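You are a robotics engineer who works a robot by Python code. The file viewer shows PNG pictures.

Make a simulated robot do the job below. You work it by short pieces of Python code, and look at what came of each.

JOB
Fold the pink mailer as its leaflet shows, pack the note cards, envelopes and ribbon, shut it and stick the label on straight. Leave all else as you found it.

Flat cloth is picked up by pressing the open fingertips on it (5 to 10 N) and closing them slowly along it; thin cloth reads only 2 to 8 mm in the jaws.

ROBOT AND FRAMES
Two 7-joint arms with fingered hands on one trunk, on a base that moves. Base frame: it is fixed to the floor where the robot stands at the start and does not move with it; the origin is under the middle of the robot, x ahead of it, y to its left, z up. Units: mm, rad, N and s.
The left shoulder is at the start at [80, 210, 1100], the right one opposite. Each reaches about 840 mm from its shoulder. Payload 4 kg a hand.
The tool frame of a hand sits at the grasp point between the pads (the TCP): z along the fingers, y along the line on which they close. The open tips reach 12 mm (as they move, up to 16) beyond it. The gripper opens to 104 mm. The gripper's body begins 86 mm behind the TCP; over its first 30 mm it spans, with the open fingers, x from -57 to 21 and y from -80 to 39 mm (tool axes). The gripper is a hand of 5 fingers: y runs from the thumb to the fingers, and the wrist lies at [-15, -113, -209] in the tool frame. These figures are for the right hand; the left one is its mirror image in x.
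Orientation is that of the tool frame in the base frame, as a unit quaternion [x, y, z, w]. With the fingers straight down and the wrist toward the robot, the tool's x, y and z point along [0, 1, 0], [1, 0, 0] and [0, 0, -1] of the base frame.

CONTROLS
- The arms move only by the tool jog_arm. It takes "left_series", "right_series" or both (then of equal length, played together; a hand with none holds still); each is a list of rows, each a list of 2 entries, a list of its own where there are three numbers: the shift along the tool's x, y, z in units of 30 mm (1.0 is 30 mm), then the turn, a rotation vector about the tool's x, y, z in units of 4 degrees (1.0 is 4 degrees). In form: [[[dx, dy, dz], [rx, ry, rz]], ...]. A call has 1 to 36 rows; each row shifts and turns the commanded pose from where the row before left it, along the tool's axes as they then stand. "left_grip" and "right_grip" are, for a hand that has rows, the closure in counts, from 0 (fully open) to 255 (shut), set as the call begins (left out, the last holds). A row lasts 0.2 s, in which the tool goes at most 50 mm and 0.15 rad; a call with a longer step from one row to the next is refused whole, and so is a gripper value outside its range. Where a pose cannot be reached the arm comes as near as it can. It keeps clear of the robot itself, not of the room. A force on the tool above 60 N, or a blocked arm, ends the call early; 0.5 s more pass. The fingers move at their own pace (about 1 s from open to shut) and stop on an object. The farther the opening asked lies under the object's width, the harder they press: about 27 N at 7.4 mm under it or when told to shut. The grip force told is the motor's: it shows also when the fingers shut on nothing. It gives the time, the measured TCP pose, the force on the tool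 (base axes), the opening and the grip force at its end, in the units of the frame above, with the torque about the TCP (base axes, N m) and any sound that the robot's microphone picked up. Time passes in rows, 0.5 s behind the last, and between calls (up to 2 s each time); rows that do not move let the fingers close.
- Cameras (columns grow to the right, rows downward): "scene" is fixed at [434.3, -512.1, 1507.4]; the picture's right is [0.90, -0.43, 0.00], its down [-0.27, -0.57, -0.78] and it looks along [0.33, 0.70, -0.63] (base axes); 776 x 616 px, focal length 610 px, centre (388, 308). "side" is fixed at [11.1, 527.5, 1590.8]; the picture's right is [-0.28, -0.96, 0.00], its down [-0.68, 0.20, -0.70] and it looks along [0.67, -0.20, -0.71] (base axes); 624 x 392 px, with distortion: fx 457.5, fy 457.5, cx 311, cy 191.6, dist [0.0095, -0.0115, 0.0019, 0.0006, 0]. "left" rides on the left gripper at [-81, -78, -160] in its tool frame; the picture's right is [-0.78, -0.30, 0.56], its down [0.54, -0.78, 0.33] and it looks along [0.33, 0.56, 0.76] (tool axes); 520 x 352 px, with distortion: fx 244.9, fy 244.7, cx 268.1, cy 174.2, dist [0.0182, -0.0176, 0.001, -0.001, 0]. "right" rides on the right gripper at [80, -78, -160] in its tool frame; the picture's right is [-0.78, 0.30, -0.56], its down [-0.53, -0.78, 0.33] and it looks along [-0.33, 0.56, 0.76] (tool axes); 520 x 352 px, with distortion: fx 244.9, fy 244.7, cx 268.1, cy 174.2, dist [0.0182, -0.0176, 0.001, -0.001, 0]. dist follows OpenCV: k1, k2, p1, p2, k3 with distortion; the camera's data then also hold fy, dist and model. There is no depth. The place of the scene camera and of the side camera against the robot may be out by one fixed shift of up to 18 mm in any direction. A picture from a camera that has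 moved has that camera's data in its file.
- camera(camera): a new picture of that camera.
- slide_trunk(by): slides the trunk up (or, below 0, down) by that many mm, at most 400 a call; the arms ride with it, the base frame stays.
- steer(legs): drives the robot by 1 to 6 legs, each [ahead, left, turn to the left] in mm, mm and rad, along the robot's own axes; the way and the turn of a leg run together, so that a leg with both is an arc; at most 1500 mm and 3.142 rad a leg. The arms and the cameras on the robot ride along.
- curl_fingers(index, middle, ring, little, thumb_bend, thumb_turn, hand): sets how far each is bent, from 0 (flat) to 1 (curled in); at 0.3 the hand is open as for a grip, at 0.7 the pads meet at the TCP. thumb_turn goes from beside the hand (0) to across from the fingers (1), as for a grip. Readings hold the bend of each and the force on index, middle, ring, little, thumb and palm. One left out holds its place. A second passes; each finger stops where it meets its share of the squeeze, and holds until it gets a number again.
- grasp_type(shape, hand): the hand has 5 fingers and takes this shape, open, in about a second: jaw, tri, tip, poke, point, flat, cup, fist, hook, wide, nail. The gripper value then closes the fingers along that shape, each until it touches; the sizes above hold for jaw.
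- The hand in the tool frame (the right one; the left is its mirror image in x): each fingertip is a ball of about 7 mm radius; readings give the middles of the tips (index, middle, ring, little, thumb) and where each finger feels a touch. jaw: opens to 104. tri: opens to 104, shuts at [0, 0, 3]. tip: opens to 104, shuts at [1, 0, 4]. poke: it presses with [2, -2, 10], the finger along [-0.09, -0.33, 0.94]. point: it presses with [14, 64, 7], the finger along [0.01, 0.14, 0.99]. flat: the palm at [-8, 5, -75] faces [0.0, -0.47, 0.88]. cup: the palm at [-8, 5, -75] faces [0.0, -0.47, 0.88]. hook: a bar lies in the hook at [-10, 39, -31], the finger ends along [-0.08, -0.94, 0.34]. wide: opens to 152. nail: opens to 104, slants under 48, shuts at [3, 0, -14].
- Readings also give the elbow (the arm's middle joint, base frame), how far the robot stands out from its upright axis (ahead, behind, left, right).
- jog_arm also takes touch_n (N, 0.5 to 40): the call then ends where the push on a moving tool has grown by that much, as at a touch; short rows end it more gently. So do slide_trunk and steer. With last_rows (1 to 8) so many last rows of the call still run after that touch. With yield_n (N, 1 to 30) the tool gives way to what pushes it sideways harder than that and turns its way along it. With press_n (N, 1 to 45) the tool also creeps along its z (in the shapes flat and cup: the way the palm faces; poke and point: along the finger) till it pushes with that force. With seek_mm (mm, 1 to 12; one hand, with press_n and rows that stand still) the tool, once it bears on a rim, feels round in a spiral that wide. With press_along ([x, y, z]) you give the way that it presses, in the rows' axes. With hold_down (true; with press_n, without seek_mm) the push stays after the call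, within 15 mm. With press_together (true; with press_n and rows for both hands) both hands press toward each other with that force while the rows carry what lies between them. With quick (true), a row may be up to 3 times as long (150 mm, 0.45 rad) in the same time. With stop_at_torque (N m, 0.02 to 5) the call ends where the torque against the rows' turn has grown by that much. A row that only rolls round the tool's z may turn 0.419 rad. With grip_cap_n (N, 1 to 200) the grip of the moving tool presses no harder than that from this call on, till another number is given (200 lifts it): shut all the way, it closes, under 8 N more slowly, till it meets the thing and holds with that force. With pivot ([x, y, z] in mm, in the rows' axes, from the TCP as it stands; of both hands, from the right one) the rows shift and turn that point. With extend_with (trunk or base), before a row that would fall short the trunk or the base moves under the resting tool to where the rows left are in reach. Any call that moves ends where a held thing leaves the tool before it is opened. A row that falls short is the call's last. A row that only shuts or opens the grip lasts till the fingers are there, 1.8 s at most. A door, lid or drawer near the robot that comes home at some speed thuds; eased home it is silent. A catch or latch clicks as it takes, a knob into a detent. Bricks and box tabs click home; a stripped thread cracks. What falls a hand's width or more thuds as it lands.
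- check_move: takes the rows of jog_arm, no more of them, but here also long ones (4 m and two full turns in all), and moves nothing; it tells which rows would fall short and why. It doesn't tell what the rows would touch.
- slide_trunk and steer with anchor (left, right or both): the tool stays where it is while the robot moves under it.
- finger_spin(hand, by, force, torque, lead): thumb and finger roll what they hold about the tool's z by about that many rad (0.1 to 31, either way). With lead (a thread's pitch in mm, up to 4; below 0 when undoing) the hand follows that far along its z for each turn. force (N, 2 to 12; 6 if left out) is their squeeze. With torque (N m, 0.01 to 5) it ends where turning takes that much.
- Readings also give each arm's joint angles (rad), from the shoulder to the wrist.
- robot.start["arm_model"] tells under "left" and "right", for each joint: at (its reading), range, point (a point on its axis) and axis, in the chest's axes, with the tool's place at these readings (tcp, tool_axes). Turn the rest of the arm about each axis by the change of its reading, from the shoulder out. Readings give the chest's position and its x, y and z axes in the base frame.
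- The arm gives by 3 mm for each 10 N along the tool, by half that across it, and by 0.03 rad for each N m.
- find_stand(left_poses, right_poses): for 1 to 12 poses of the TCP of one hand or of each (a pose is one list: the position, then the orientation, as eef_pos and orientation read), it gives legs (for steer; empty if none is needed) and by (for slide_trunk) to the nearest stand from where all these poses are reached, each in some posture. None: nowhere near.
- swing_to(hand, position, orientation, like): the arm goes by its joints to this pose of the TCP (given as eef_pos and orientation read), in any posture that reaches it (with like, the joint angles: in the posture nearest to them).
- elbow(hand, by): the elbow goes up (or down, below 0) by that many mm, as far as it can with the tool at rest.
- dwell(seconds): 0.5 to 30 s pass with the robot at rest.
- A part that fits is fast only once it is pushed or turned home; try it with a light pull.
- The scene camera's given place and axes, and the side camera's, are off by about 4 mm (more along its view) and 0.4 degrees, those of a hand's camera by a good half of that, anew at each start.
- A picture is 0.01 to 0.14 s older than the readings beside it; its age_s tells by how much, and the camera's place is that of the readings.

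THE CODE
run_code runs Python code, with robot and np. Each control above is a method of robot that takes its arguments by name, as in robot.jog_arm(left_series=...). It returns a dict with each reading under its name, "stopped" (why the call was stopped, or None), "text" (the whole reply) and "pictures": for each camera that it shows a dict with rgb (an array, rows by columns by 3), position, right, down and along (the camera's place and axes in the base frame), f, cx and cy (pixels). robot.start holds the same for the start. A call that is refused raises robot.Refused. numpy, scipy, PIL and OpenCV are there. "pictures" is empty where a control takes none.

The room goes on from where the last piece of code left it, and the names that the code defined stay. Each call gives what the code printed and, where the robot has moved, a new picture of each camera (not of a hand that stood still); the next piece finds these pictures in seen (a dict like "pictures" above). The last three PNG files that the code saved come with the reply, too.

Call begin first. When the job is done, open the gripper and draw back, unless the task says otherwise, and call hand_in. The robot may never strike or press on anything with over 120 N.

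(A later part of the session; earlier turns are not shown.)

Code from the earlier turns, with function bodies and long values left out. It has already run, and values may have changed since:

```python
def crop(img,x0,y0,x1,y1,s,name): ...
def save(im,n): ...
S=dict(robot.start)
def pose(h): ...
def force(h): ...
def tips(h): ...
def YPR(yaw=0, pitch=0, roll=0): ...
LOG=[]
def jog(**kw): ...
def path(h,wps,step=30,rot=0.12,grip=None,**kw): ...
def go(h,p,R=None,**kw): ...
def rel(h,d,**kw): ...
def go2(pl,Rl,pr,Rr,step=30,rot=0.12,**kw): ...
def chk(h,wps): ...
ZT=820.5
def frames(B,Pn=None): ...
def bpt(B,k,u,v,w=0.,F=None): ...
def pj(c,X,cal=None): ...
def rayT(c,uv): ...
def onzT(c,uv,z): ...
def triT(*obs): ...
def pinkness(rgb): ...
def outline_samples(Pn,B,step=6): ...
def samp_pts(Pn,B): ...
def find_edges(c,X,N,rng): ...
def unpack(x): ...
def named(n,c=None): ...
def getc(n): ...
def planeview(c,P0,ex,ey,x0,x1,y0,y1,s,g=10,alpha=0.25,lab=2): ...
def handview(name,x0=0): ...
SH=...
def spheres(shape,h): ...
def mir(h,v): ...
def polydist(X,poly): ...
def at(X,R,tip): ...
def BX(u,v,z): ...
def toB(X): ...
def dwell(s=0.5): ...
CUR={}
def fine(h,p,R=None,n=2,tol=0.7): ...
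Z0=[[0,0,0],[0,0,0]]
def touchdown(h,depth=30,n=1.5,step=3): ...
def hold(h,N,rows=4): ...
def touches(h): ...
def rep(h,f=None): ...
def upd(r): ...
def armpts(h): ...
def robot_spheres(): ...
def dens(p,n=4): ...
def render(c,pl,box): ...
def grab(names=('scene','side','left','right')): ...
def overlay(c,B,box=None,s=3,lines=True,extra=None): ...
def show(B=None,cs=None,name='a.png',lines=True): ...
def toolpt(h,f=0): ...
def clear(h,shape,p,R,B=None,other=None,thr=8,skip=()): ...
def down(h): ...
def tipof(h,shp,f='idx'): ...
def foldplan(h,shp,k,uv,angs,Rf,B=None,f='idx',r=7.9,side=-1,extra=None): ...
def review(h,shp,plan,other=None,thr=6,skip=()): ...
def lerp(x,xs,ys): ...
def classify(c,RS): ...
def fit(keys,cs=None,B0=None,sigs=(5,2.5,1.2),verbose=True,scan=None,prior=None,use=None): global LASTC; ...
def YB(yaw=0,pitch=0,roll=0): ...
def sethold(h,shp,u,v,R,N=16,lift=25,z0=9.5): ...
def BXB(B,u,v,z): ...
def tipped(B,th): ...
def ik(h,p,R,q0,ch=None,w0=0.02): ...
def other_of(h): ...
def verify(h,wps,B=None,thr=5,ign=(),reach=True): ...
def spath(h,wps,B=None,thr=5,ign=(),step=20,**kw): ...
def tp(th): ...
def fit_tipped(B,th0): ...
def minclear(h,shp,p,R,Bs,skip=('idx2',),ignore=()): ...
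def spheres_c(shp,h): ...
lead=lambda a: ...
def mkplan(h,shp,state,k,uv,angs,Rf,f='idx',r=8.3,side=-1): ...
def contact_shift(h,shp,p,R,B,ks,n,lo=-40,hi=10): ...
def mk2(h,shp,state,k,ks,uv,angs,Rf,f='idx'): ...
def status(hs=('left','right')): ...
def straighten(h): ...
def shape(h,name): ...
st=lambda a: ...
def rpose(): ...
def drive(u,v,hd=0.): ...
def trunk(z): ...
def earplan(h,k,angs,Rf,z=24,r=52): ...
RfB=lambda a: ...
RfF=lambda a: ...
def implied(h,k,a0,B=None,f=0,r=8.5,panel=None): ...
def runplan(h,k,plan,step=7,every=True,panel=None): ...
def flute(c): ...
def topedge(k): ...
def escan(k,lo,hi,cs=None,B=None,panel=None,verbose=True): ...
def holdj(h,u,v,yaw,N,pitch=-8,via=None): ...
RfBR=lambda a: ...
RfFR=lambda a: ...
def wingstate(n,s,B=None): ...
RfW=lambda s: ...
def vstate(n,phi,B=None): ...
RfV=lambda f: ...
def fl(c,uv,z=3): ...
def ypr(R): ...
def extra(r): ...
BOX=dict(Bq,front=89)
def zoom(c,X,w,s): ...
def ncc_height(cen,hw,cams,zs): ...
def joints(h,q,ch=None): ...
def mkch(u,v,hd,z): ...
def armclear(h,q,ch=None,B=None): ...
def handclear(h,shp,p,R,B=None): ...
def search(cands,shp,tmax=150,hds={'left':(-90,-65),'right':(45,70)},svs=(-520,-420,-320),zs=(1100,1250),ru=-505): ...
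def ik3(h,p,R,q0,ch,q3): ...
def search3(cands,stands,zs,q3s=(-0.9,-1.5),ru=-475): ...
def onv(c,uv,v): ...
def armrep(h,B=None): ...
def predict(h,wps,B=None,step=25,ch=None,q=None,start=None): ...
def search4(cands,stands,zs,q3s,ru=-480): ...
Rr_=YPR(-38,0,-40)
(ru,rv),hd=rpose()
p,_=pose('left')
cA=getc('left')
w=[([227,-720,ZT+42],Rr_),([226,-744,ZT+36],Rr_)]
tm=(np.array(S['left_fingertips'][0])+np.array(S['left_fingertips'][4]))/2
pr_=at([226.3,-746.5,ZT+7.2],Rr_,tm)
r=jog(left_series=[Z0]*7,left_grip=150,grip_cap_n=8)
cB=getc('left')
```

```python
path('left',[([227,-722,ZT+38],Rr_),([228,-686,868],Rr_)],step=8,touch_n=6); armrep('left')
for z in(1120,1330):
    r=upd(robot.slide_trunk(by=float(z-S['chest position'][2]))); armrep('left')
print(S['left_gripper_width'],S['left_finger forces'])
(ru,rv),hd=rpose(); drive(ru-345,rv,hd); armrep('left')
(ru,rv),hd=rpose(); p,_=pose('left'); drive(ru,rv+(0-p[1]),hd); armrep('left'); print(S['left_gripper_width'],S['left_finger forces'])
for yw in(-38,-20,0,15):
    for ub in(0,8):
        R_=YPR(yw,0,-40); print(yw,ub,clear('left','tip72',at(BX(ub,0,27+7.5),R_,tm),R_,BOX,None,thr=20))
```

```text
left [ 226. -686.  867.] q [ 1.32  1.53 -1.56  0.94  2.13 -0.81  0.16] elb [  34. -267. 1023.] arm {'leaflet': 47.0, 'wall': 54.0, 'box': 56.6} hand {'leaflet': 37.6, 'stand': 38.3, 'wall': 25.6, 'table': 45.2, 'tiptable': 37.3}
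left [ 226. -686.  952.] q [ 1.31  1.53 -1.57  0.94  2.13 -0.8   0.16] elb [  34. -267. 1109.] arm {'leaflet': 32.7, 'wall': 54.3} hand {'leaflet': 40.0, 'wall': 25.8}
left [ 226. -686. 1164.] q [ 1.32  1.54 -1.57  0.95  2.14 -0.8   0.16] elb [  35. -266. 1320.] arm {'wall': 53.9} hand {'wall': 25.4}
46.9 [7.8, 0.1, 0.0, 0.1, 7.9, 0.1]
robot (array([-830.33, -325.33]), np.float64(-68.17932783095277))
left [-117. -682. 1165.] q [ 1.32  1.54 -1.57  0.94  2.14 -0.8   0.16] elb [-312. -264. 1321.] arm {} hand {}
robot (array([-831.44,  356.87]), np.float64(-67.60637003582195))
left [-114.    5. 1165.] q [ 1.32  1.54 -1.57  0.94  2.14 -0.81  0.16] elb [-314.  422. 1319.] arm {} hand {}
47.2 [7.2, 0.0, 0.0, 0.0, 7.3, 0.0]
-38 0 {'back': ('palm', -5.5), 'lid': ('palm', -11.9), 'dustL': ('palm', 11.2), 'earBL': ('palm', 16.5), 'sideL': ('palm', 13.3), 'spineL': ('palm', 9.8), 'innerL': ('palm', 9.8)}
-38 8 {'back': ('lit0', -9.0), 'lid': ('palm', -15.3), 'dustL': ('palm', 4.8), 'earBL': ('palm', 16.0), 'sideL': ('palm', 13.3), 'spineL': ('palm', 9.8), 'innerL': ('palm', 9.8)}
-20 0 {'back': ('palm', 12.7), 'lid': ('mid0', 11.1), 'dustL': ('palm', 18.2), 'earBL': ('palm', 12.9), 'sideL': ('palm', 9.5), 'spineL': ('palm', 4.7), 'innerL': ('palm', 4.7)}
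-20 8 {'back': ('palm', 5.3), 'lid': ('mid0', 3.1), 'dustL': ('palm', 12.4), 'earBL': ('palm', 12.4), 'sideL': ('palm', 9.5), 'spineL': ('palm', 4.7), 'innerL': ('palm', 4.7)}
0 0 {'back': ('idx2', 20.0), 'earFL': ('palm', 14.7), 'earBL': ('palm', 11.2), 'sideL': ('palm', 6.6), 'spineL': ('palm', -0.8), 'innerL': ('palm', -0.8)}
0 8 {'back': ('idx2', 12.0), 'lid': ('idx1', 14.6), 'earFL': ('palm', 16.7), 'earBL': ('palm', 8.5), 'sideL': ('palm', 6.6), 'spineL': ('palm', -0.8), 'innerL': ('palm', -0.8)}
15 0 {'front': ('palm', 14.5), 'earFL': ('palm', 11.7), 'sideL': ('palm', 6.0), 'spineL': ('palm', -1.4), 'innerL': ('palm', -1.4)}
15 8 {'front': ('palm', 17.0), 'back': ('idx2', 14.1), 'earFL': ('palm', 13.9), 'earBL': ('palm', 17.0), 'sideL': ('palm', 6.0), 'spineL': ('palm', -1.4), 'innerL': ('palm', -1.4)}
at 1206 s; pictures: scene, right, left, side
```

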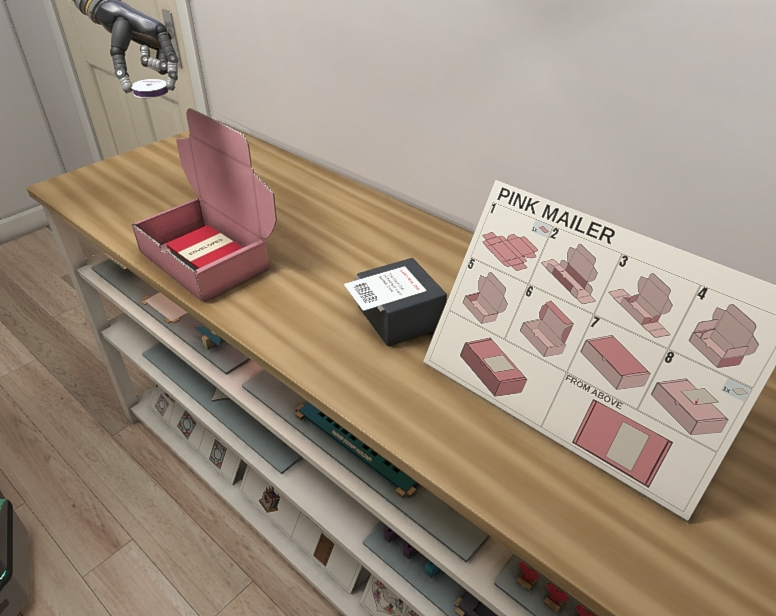

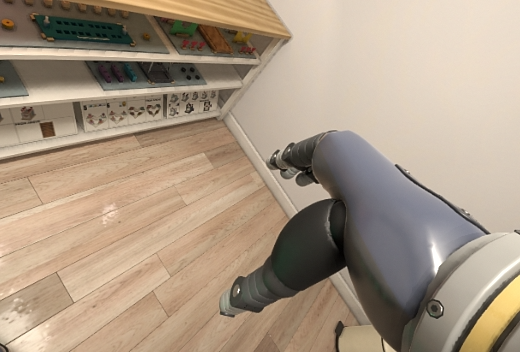

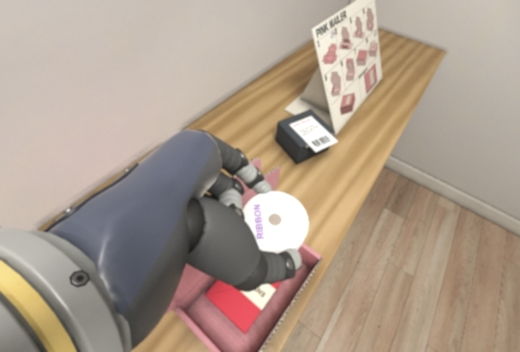

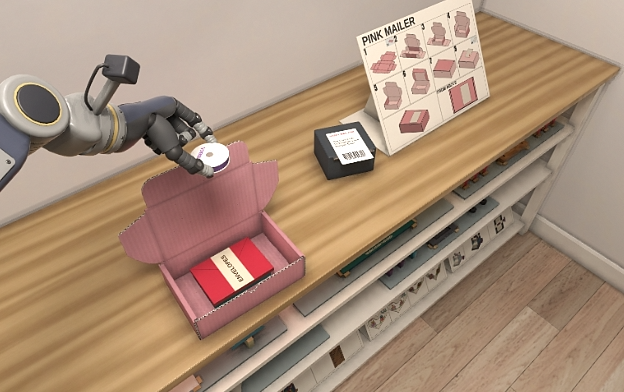

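```python
Rq=YPR(-10,0,-35); pp=at(BX(3,-18,27+8),Rq,tm)
print(clear('left','tip72',pp,Rq,BOX,None,thr=25))
trunk(1200); armrep('left')
drive(-760,230,-60) if False else None
w=[(pp+[-20,0,150],Rq),(pp+[-3,0,60],Rq),(pp+[0,0,12],Rq)]
predict('left',w); spath('left',w,thr=5,step=15); fine('left',*w[-1],n=1); armrep('left')
touchdown('left',depth=16,n=2.0,step=2); print([toB(t).round(1) for t in tips('left')[[0,4]]],force('left').round(1),S['left_finger forces'])
cB=getc('left'); crop(cB['rgb'],150,90,400,340,4,'a.png')
```

```text
{'front': ('thb2', 24.9), 'back': ('idx1', 16.3), 'lid': ('idx1', 17.0), 'spineL': ('palm', 23.7), 'innerL': ('palm', 23.7)}
left [-113.    4. 1037.] q [ 1.32  1.54 -1.57  0.94  2.14 -0.81  0.16] elb [-314.  420. 1192.] arm {} hand {}
pred {'err': -0.0, 'h_tiptable': 39.7} q [ 1.18  1.19 -1.57  0.94  1.03 -0.51  1.16] elb [-329.  380. 1091.]
left [-92. -25. 870.] q [ 0.99  0.84 -0.67  0.96  0.57 -0.8   0.74] elb [-397.  330.  990.] arm {} hand {'tiptable': 40.3}
STOPPED stopped in row 8 (left hand): the force on the tool changed by as much as was asked; the commanded pose now lies on the row's line, as far along as the tool got
[array([ 33.3, -21.5,  36.3]), array([-29.1, -13.2,  38.2])] [0.2 0.8 0.4] [8.2, 0.0, 0.0, 0.0, 8.1, 0.0]
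at 1221 s; pictures: scene, right, left, side, a.png
```

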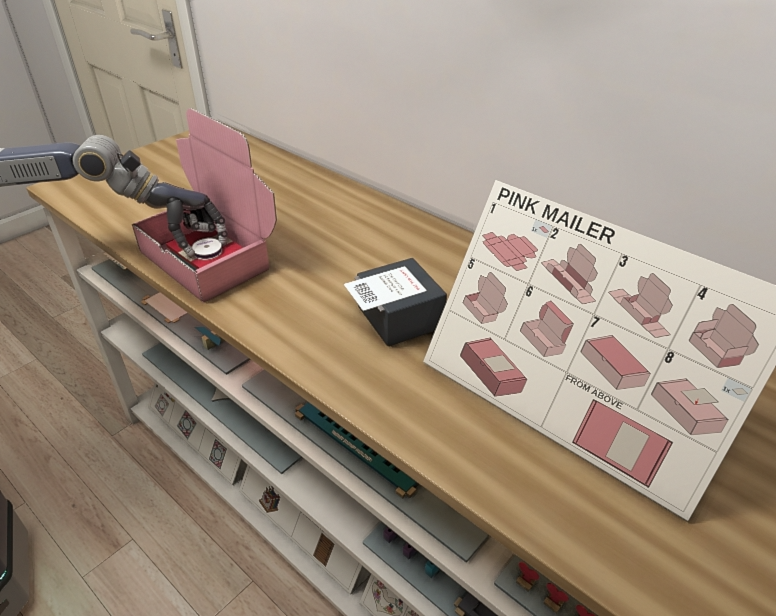

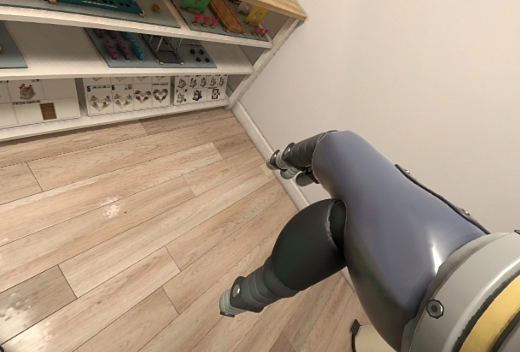

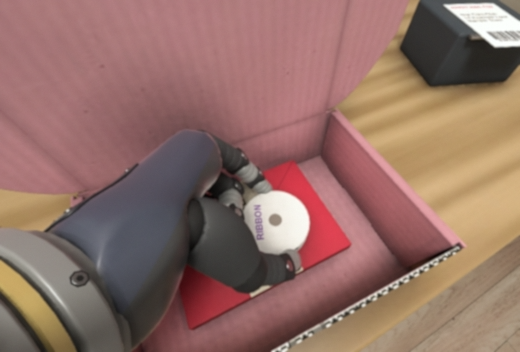

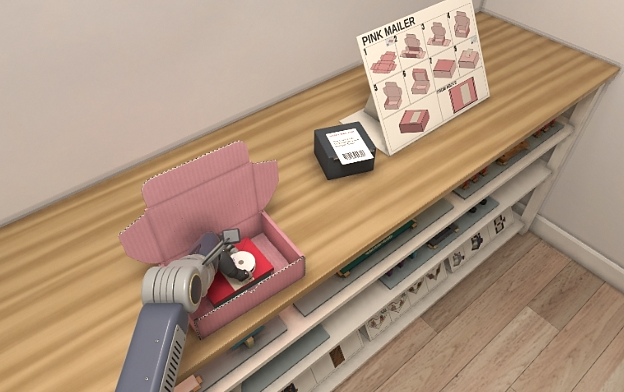

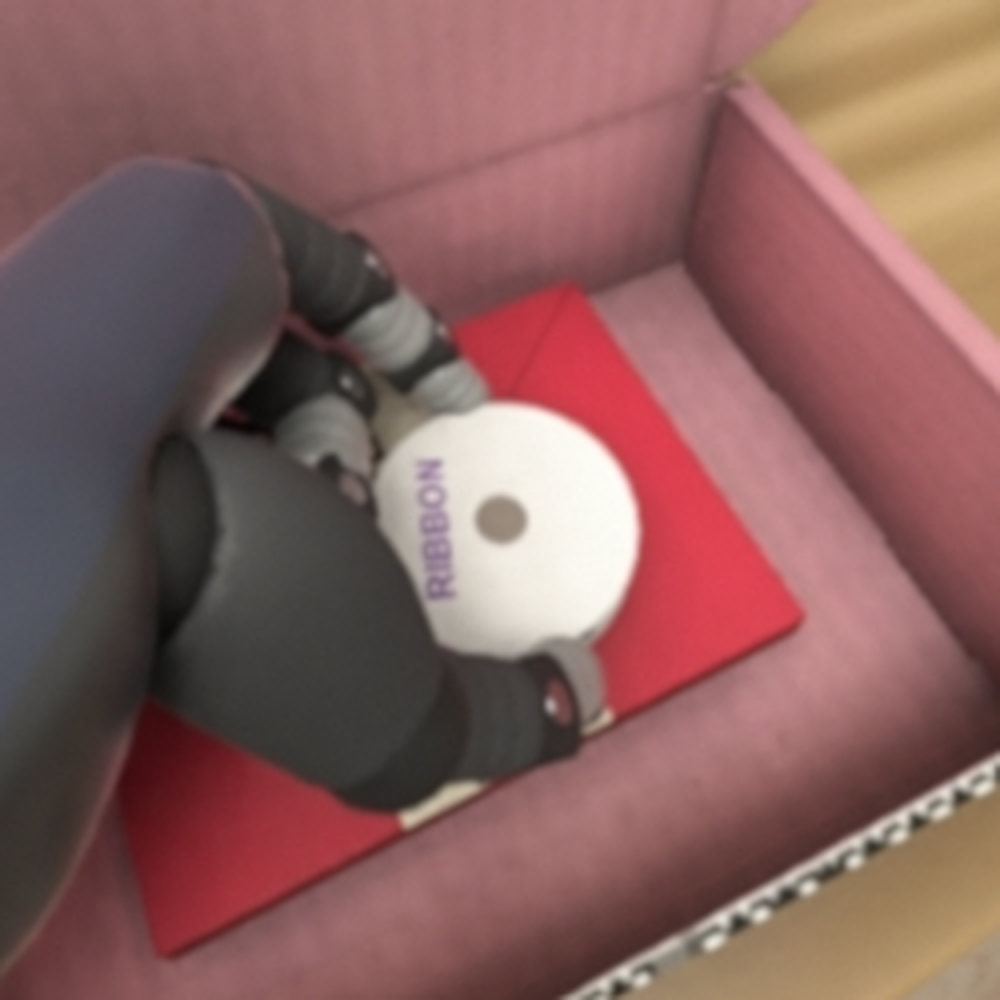

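```python
jog(left_series=[Z0]*5,left_grip=85,grip_cap_n=200); print(S['left_gripper_width'],S['left_finger forces'])
path('left',[(pp+[-3,0,60],Rq),(pp+[-40,20,150],Rq)],step=12)
go('left',[-330,200,1080],YPR(-50,5,0),step=25); armrep('left')
trunk(1290)
drive(-760,0,-68); print(S['stands out'])
drive(-760,0,0); status()
go2([-330,230,1100],YPR(-10,10),[-330,-230,1100],YPR(10,10),step=30)
cs=grab(); BOXa=fit(['u','v','yaw','back','lid'],cs,BOX,use=('side','scene')); show(BOX,cs,'a.png')
```

```text
71.2 [0.0, 0.0, 0.0, 0.0, 0.0, 0.0]
left [-328.  202. 1078.] q [ 1.61  0.98 -0.7   2.26  1.06 -1.92  0.34] elb [-395.  473. 1023.] arm {} hand {}
robot (array([-765.63,    3.52]), np.float64(-67.60637003582195))
[485.0, 270.0, 522.0, 452.0]
robot (array([-758.46,    1.76]), np.float64(0.28912868718060114))
left p [-427.   410.8 1166.9] z [ 0.09  0.03 -1.  ] y [0.95 0.31 0.09] F [-0.   0.2  0.1] ff [0.1, 0.0, 0.0, 0.1, 0.0, 0.0] w 71.2 q [ 1.61  0.99 -0.7   2.25  1.07 -1.91  0.35] elbow [-707.  452. 1111.]
right p [-348.7 -235.5 1115.5] z [ 0.17  0.03 -0.98] y [0.97 0.17 0.17] F [0.2 0.5 0.1] ff [0.0, 0.0, 0.1, 0.0, 0.0, 0.0] w 96.7 q [ 1.16  0.68 -0.89  2.34  0.76 -1.75  0.23] elbow [-619. -381. 1048.]
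t 1241.2 stopped None
{'u': -94.5, 'v': -9.6, 'yaw': -2.5, 'z': 821.5, 'front': 89.0, 'back': 90.0, 'lid': -0.2, 'earFL': 89.0, 'earBL': 89.0, 'sideL': 90.0, 'spineL': 90.0, 'innerL': 90.0, 'earFR': 89.0, 'earBR': 89.0, 'sideR': 90.0, 'spineR': 90.0, 'innerR': 90.0}
at 1247 s; pictures: scene, right, left, side, a.png
```

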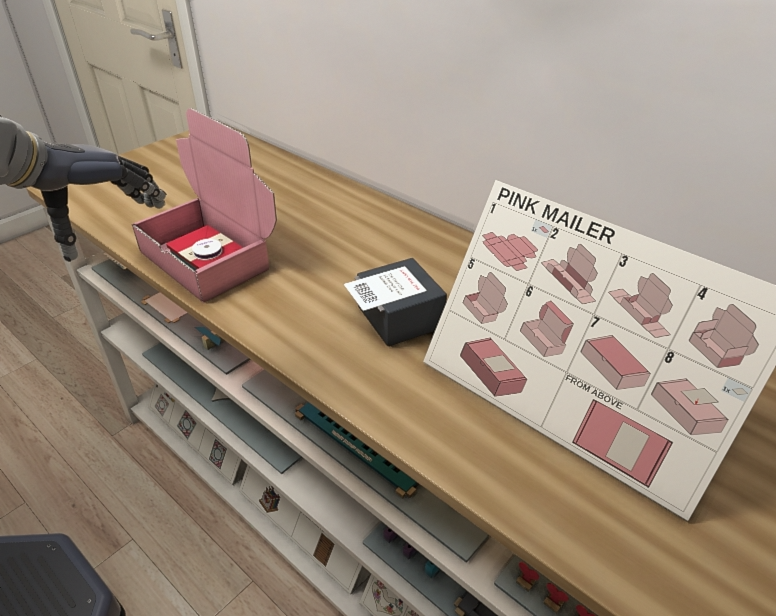

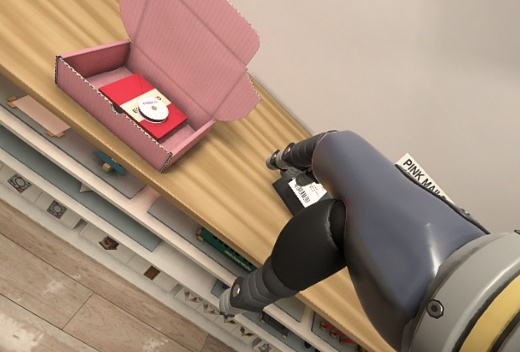

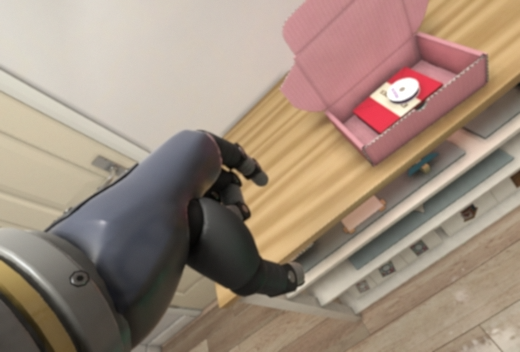

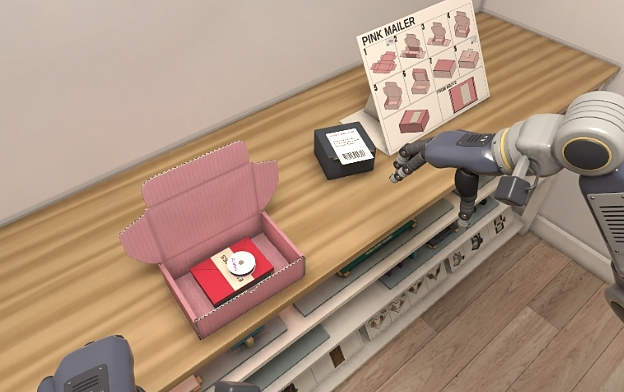

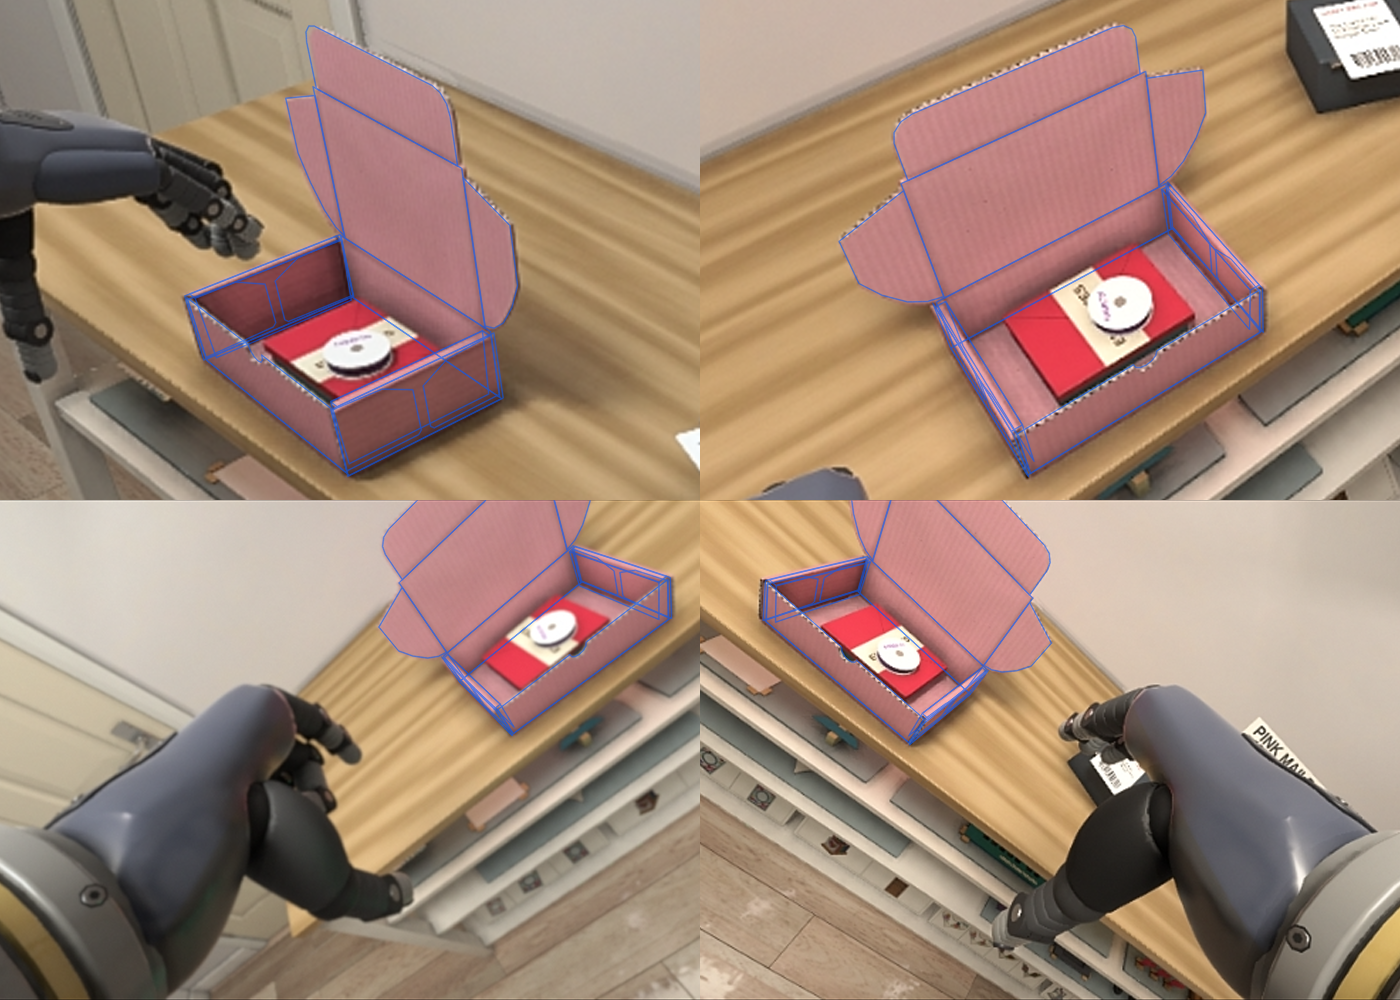

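```python
BOX=dict(BOX,u=-94.5,v=-9.2,yaw=-2.45,back=90,lid=0)
shape('left','jaw'); jog(left_series=[Z0]*5,right_series=[Z0]*5,left_grip=130,right_grip=140,grip_cap_n=200); dwell(1)
print(S['right_gripper_width'],S['right_fingertips'])
def jawshape(w):
    # jaw with tip centres at +-(w/2+7)
    t=np.clip((104-w)/104,0,1); y=w/2+7
    return {'idx':[[10,28,-79],[8,55-30*t,-42+9*t],[7,60-44*t,-14+5*t],[6,y,4]],'mid':[[-11,33,-79],[-11,68-28*t,-42+12*t],[-11,68-48*t,-12+5*t],[-11,y,4]],'ring':[[-30,28,-80],[-29,58-27*t,-43+10*t],[-28,62-44*t,-16+5*t],[-27,y+1,0]],'lit':[[-47,20,-82],[-46,40-18*t,-49+6*t],[-44,51-34*t,-30+7*t],[-43,y+2,-12-7*(1-t)]],'thb':[[0,-27,-90],[0,-40+8*t,-50+2*t],[0,-50+30*t,-16+1*t],[0,-y-1,2]]}
for w_ in(3,12,30,50): SH['jaw%d'%w_]=jawshape(w_)
CUR['left']='jaw50'; CUR['right']='jaw50'
drive(-660,-10,0); trunk(1270)
planT=[]; dT=42; vT=-12
for th,lam,pt in((0,0,15),(10,0,28),(20,-1,36),(32,-3,43),(45,-5,50),(60,-8,57),(75,-10,63),(88,-12,68),(100,-12,70)):
    B=dict(BOX,tuck=th,lid=lam); R_=YB(0,pt); planT.append((at(bpt(B,'tuck',273.9+dT,vT),R_,[0,0,3]),R_,B,th))
Rl=YB(-90,0); pl_=BX(-12,107.5,32)
review('right','jaw3',planT,('left','jaw12',pl_,Rl),thr=12)
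print(chk('right',[(planT[0][0]+[-10,0,60],planT[0][1])]+[(p,R_) for p,R_,B,a in planT]).split('\n')[0])
print(verify('left',[(BX(-30,170,170),YB(-60,0)),(pl_+[0,0,80],Rl),(pl_,Rl)],thr=3))
```

```text
46.3 [[5.9, 30.9, 4.6], [-11.6, 30.9, 3.9], [-26.7, 31.1, -0.7], [-42.3, 32.7, -11.3], [0.3, -31.2, 2.5]]
robot (array([-661.2 ,  -13.67]), np.float64(0.34642446669368354))
0 [ -24.  -24. 1069.] {'tuck': ('lit2', -1.0)}
10 [ -32.  -24. 1068.] {'tuck': ('lit2', -1.7)}
20 [ -36.  -24. 1066.] {'tuck': ('lit2', -1.5)}
32 [ -39.  -24. 1062.] {'tuck': ('lit2', -0.8)}
45 [ -41.  -24. 1057.] {'tuck': ('lit2', 0.1)}
60 [ -40.  -24. 1050.] {'tuck': ('thb2', 0.7)}
75 [ -40.  -24. 1041.] {'tuck': ('thb2', 0.6)}
88 [ -38.  -24. 1032.] {'tuck': ('thb2', 0.4)}
100 [ -39.  -24. 1023.] {'tuck': ('thb2', -0.2)}
every row is in reach
True
at 1258 s; pictures: scene, right, left, side
```

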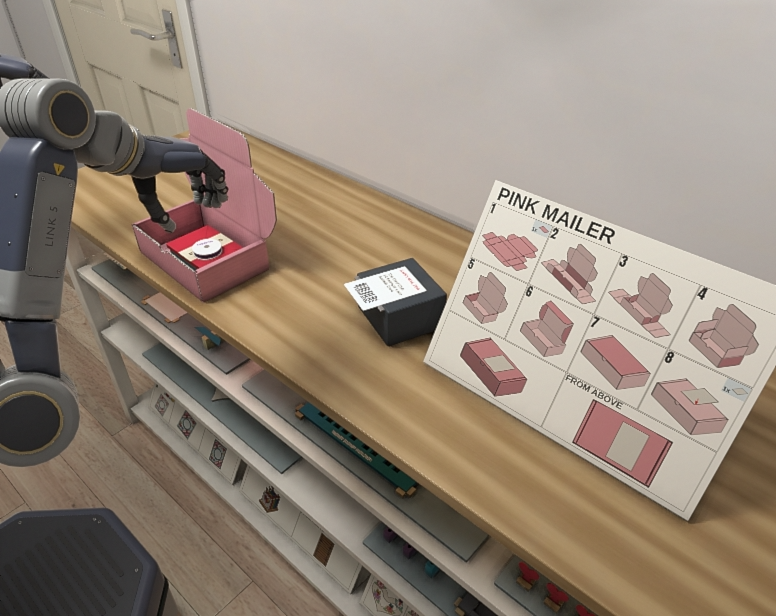

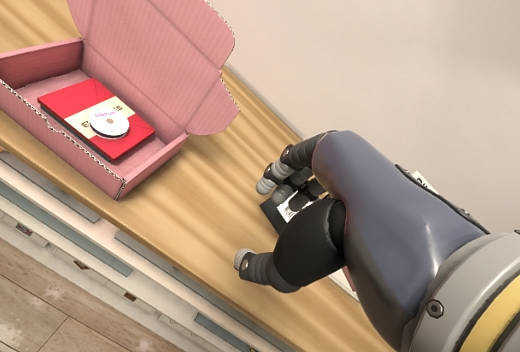

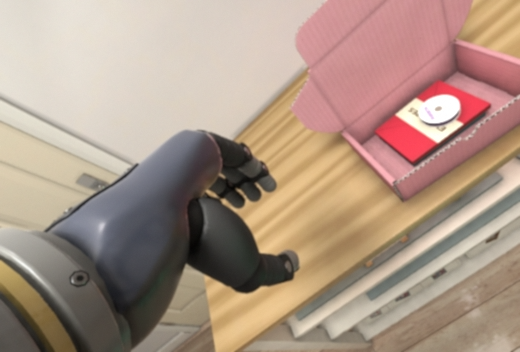

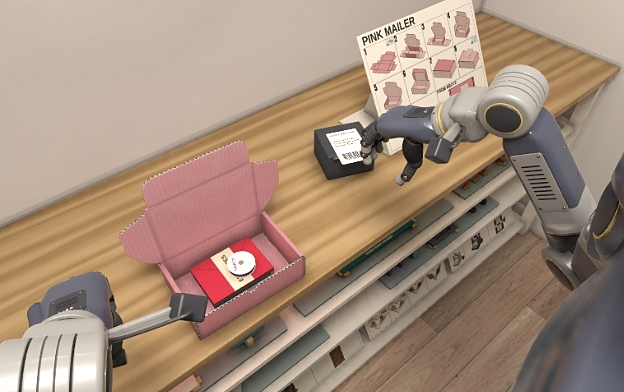

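```python
pl_=BX(-12,107.5,42)
jog(left_series=[Z0]*3,left_grip=165); CUR['left']='jaw30'
spath('left',[(BX(-40,170,170),YB(-60,0)),(pl_+[0,0,70],Rl),(pl_,Rl)],thr=3,step=20); fine('left',pl_,Rl,n=1)
jog(left_series=[Z0]*6,left_grip=255); rep('left'); CUR['left']='jaw12'
p0,R0_=planT[0][:2]
spath('right',[(p0+[-60,-40,70],R0_),(p0+[-8,0,45],R0_),(p0,R0_)],thr=3,step=20); fine('right',p0,R0_,n=1); rep('right')
jog(right_series=[Z0]*6,right_grip=255,grip_cap_n=22); rep('right'); print(S['right_gripper_width'],S['right_finger_force'],S['right_fingertips']); CUR['right']='jaw3'
cs=grab(); LASTC=cs; show(BOX,cs,'a.png')
```

```text
SOUND ['heard: click, click']
left idx [-17.8 100.4  36.7] thb [-13.2 120.2  39.9] F [-0.1  0.4 -0.7] ff [15.4, 7.7, 0.7, 0.0, 23.9, 0.0] touch [[-5.4, 2.9, 3.9], [13.0, 0.4, 2.9], [26.2, -0.5, -0.6], None, [-1.5, -7.3, 1.4]]
right idx [101.6  -5.7 251.1] thb [ 41.1 -11.6 237.2] F [-0.3 -0.7 -0.4] ff [0.1, 0.1, 0.0, 0.0, 0.0, 0.0] touch None
right idx [ 80.1  -6.3 246.7] thb [ 68.9 -12.5 246. ] F [ 0.3 -0.7  0.1] ff [9.9, 5.6, 0.5, 1.0, 16.9, 0.0] touch [[5.7, 4.8, 2.2], [-11.6, 5.7, 1.6], [-27.8, 8.9, -2.2], [-43.3, 12.0, -12.3], [-0.2, 2.7, 2.0]]
5.3 21.8 [[5.5, 9.0, 3.1], [-11.2, 10.6, 3.1], [-26.8, 14.5, -1.9], [-42.9, 16.9, -11.4], [-0.6, -2.0, 0.9]]
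at 1274 s; pictures: scene, right, left, side, a.png
```

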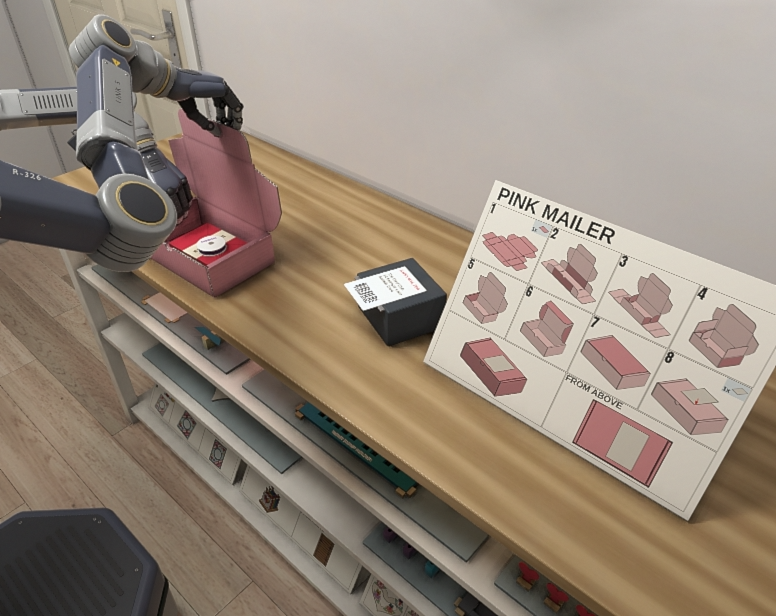

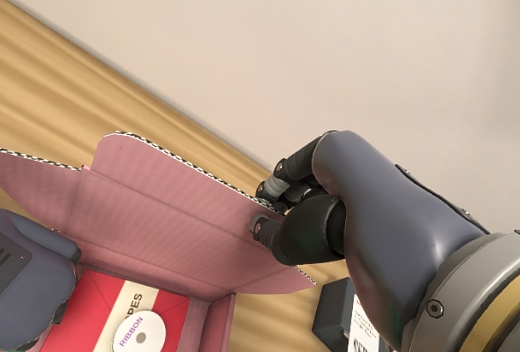

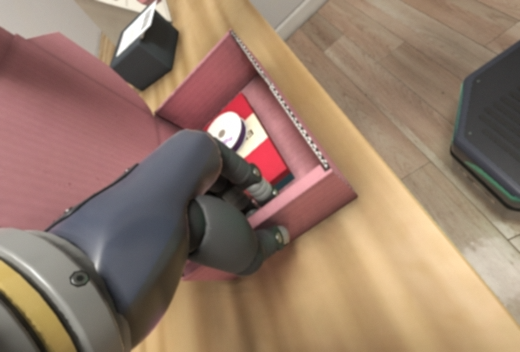

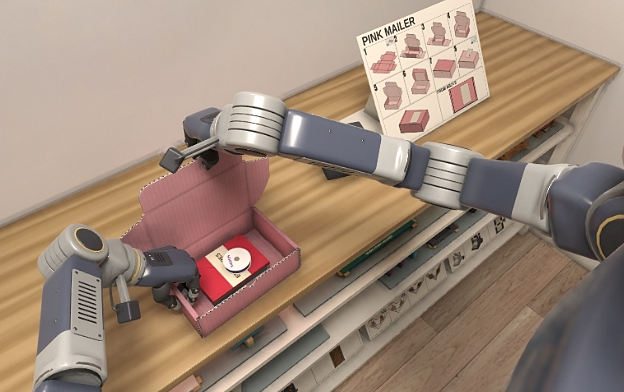

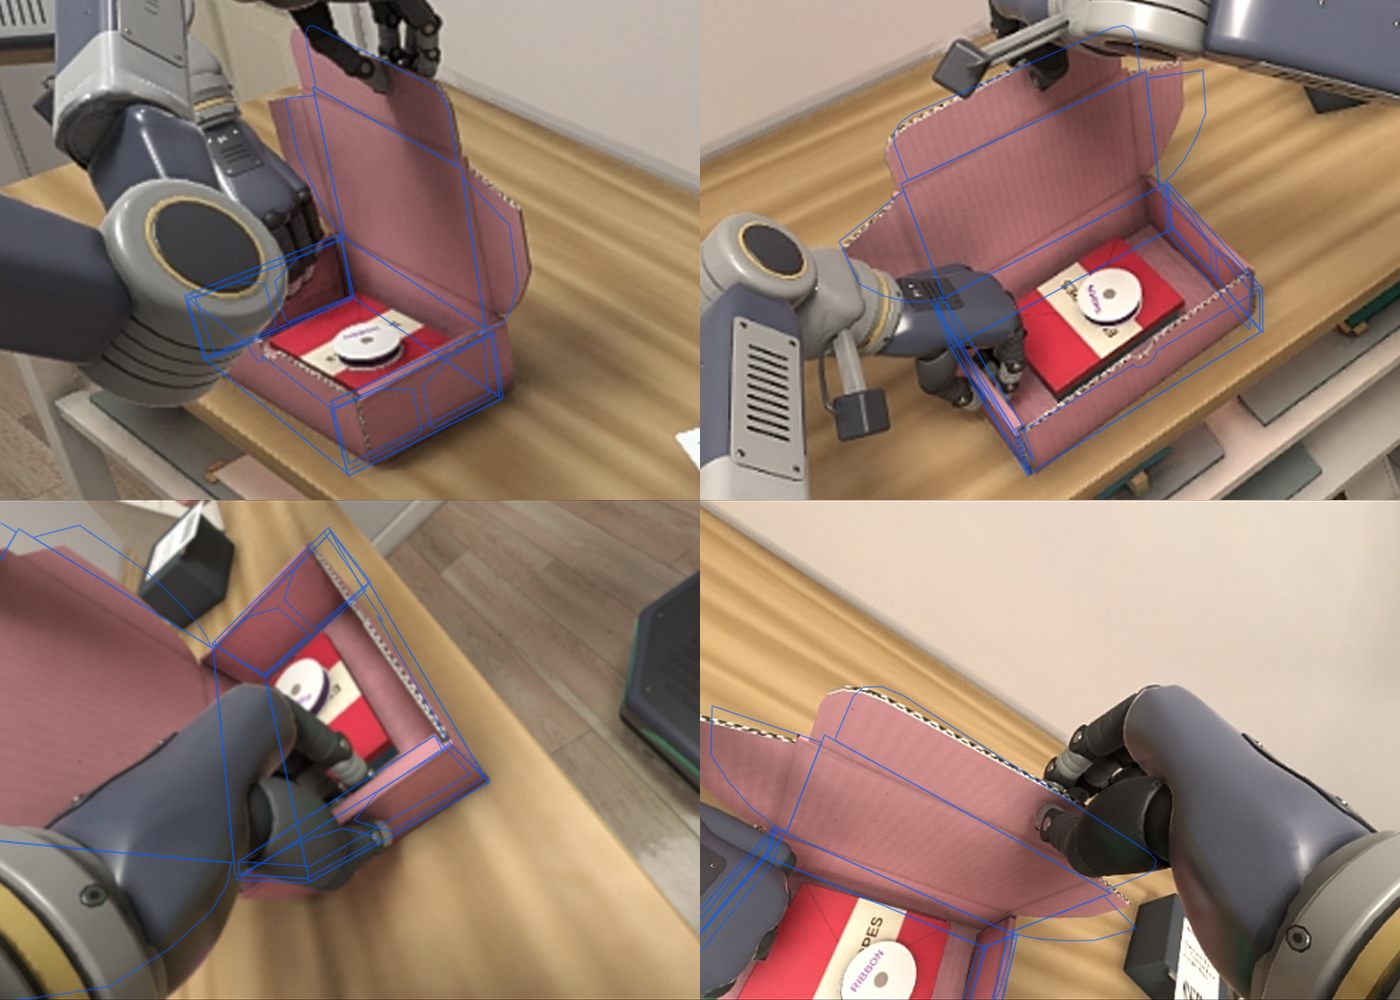

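```python
for i,t in enumerate(LOG):
    if 'heard' in t: print(i,len(LOG),[l for l in t.split('\n') if l.startswith(('t:','heard','left_eef_pos','left_gripper_width','left_finger forces'))], [l for l in LOG[i-1].split('\n') if l.startswith(('t:','left_eef_pos','left_gripper_width'))])
Bq=fit(['u','v','yaw','lid','tuck'],cs,dict(BOX,u=-83,yaw=3.5,lid=4,tuck=5),sigs=(5,2.5,1.2))
show(Bq,cs,'a.png')
Rt,t=frames(Bq)['tuck']; print([(Rt.T@(x-t)).round(1) for x in tips('right')]); rep('left')
```

```text
347 450 ['t: 810.0', 'left_eef_pos: [431.2, 584.1, 859.4]', 'left_gripper_width: 6.9', 'left_finger forces: [0.0, 0.1, 0.0, 0.0, 0.0, 0.0]', 'heard: click, click'] ['t: 808.5', 'left_eef_pos: [431.1, 583.7, 889.0]', 'left_gripper_width: 6.9']
446 450 ['t: 1265.6', 'left_eef_pos: [491.1, 610.1, 862.1]', 'left_gripper_width: 1.0', 'left_finger forces: [15.4, 7.7, 0.7, 0.0, 23.9, 0.0]', 'heard: click, click'] ['t: 1263.0', 'left_eef_pos: [491.4, 610.5, 862.2]', 'left_gripper_width: 37.4']
{'u': -83.9, 'v': -7.6, 'yaw': 3.0, 'z': 821.5, 'front': 89.0, 'back': 90.0, 'lid': 4.3, 'tuck': -2.4, 'earFL': 89.0, 'earBL': 89.0, 'sideL': 90.0, 'spineL': 90.0, 'innerL': 90.0, 'earFR': 89.0, 'earBR': 89.0, 'sideR': 90.0, 'spineR': 90.0, 'innerR': 90.0}
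[array([317.6, -15. ,  -8.5]), array([318. , -31.8,  -8.6]), array([323.8, -47.5,  -9.9]), array([333.7, -63.5,  -8.7]), array([317.2, -20.1,   3.2])]
left idx [-19.6 102.5  38. ] thb [-10.8 121.1  39.7] F [-0.   1.3 -0.3] ff [16.0, 9.5, 2.2, 0.0, 28.6, 0.0] touch [[-6.7, 1.3, 4.3], [12.7, -0.1, 2.7], [26.6, -1.2, -0.2], None, [1.5, -9.0, 2.0]]
at 1274 s; pictures: a.png
```

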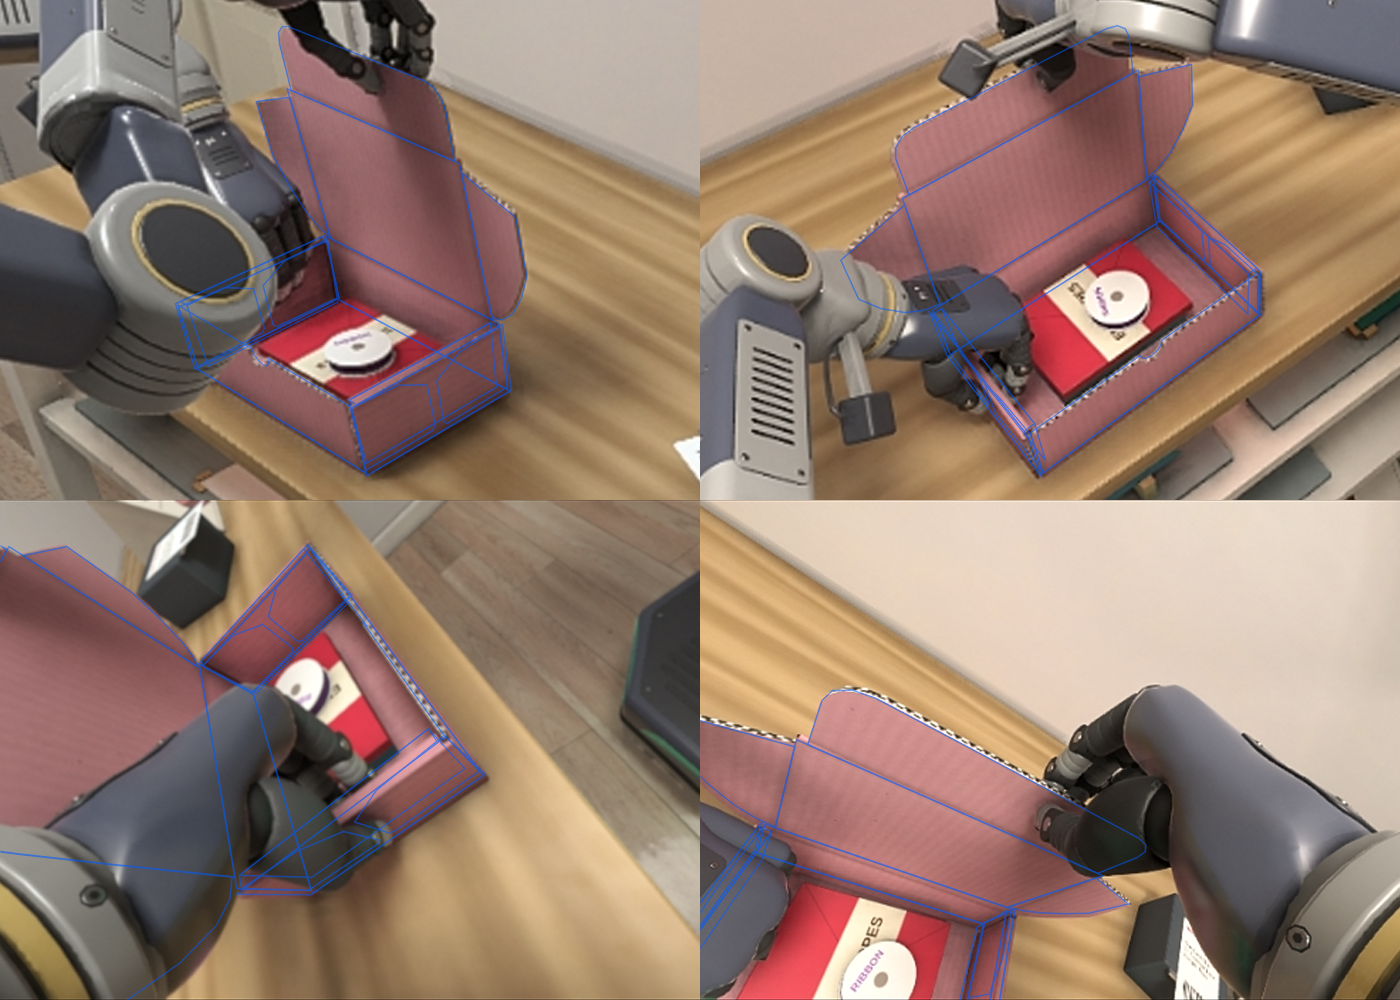

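```python
BOX=dict(Bq,lid=0,tuck=0)
planT=[]; dT=43.3; vT=-20
for th,lam,pt in((0,2,18),(10,0,29),(20,-1,37),(32,-3,44),(45,-5,51),(60,-8,58),(75,-10,64),(88,-12,69),(100,-12,72)):
    B=dict(BOX,tuck=th,lid=lam); R_=YB(0,pt); planT.append((at(bpt(B,'tuck',273.9+dT,vT),R_,[0,1,2.5]),R_,B,th))
def trep(h,B,k):
    Rt,t=frames(B)[k]; x=tips(h); print([(Rt.T@(x[i]-t)).round().tolist() for i in(0,1,4)],'F',force(h).round(1),'ff',S[h+'_finger forces'],'w',S[h+'_gripper_width'])
for p,R_,B,a in planT[:6]:
    go('right',p,R_,step=4,rot=0.05); print(a,end=' '); trep('right',B,'tuck')
rep('left')
cs=grab(); Bq=fit(['u','v','yaw','lid','tuck'],cs,planT[5][2],scan={'tuck':np.arange(0,90,5.)}); escan('tuck',0,100,cs,Bq); show(Bq,cs,'a.png')
```

```text
0 [[319.0, -15.0, -7.0], [318.0, -32.0, -7.0], [317.0, -22.0, 5.0]] F [-0.2 -0.5  0.1] ff [10.8, 5.0, 0.0, 0.1, 15.9, 0.1] w 5.0
10 [[320.0, -13.0, -9.0], [319.0, -31.0, -9.0], [318.0, -20.0, 3.0]] F [-0.4 -0.6 -0.8] ff [12.1, 5.3, 0.4, 1.3, 18.9, 0.0] w 5.2
20 [[320.0, -13.0, -8.0], [320.0, -31.0, -9.0], [318.0, -20.0, 4.0]] F [-0.6 -2.8  0.7] ff [12.3, 5.6, 0.9, 1.6, 20.6, 0.0] w 5.1
32 [[320.0, -14.0, -9.0], [319.0, -32.0, -10.0], [318.0, -21.0, 4.0]] F [-0.5 -2.8  2.2] ff [11.6, 5.7, 2.5, 2.1, 21.6, 0.0] w 5.2
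45 [[323.0, -12.0, -12.0], [322.0, -30.0, -13.0], [322.0, -19.0, 0.0]] F [-1.7 -3.1  7.4] ff [12.7, 6.5, 3.5, 2.7, 21.8, 0.1] w 6.1
60 [[320.0, -13.0, -9.0], [320.0, -30.0, -11.0], [320.0, -19.0, 2.0]] F [-1.3 -1.9  9.5] ff [11.2, 5.8, 2.1, 0.7, 13.5, 0.0] w 6.0
left idx [-16.8 101.8  38.4] thb [-10.1 120.3  39.3] F [1.6 2.5 0.3] ff [15.3, 6.7, 1.4, 0.0, 26.0, 0.0] touch [[-5.0, 2.2, 3.8], [9.6, 0.0, 3.4], [26.4, -1.9, 0.3], None, [0.9, -8.9, 2.7]]
{'u': -77.3, 'v': -7.3, 'yaw': 5.4, 'z': 821.5, 'front': 89.0, 'back': 90.0, 'lid': -1.7, 'tuck': 46.6, 'earFL': 89.0, 'earBL': 89.0, 'sideL': 90.0, 'spineL': 90.0, 'innerL': 90.0, 'earFR': 89.0, 'earBR': 89.0, 'sideR': 90.0, 'spineR': 90.0, 'innerR': 90.0}
tuck 44.0 {'scene': (43.5, 3.7), 'side': (46.0, 8.7), 'left': (90.0, 0.9), 'right': (43.0, 11.6)}
at 1281 s; pictures: scene, right, side, a.png
```

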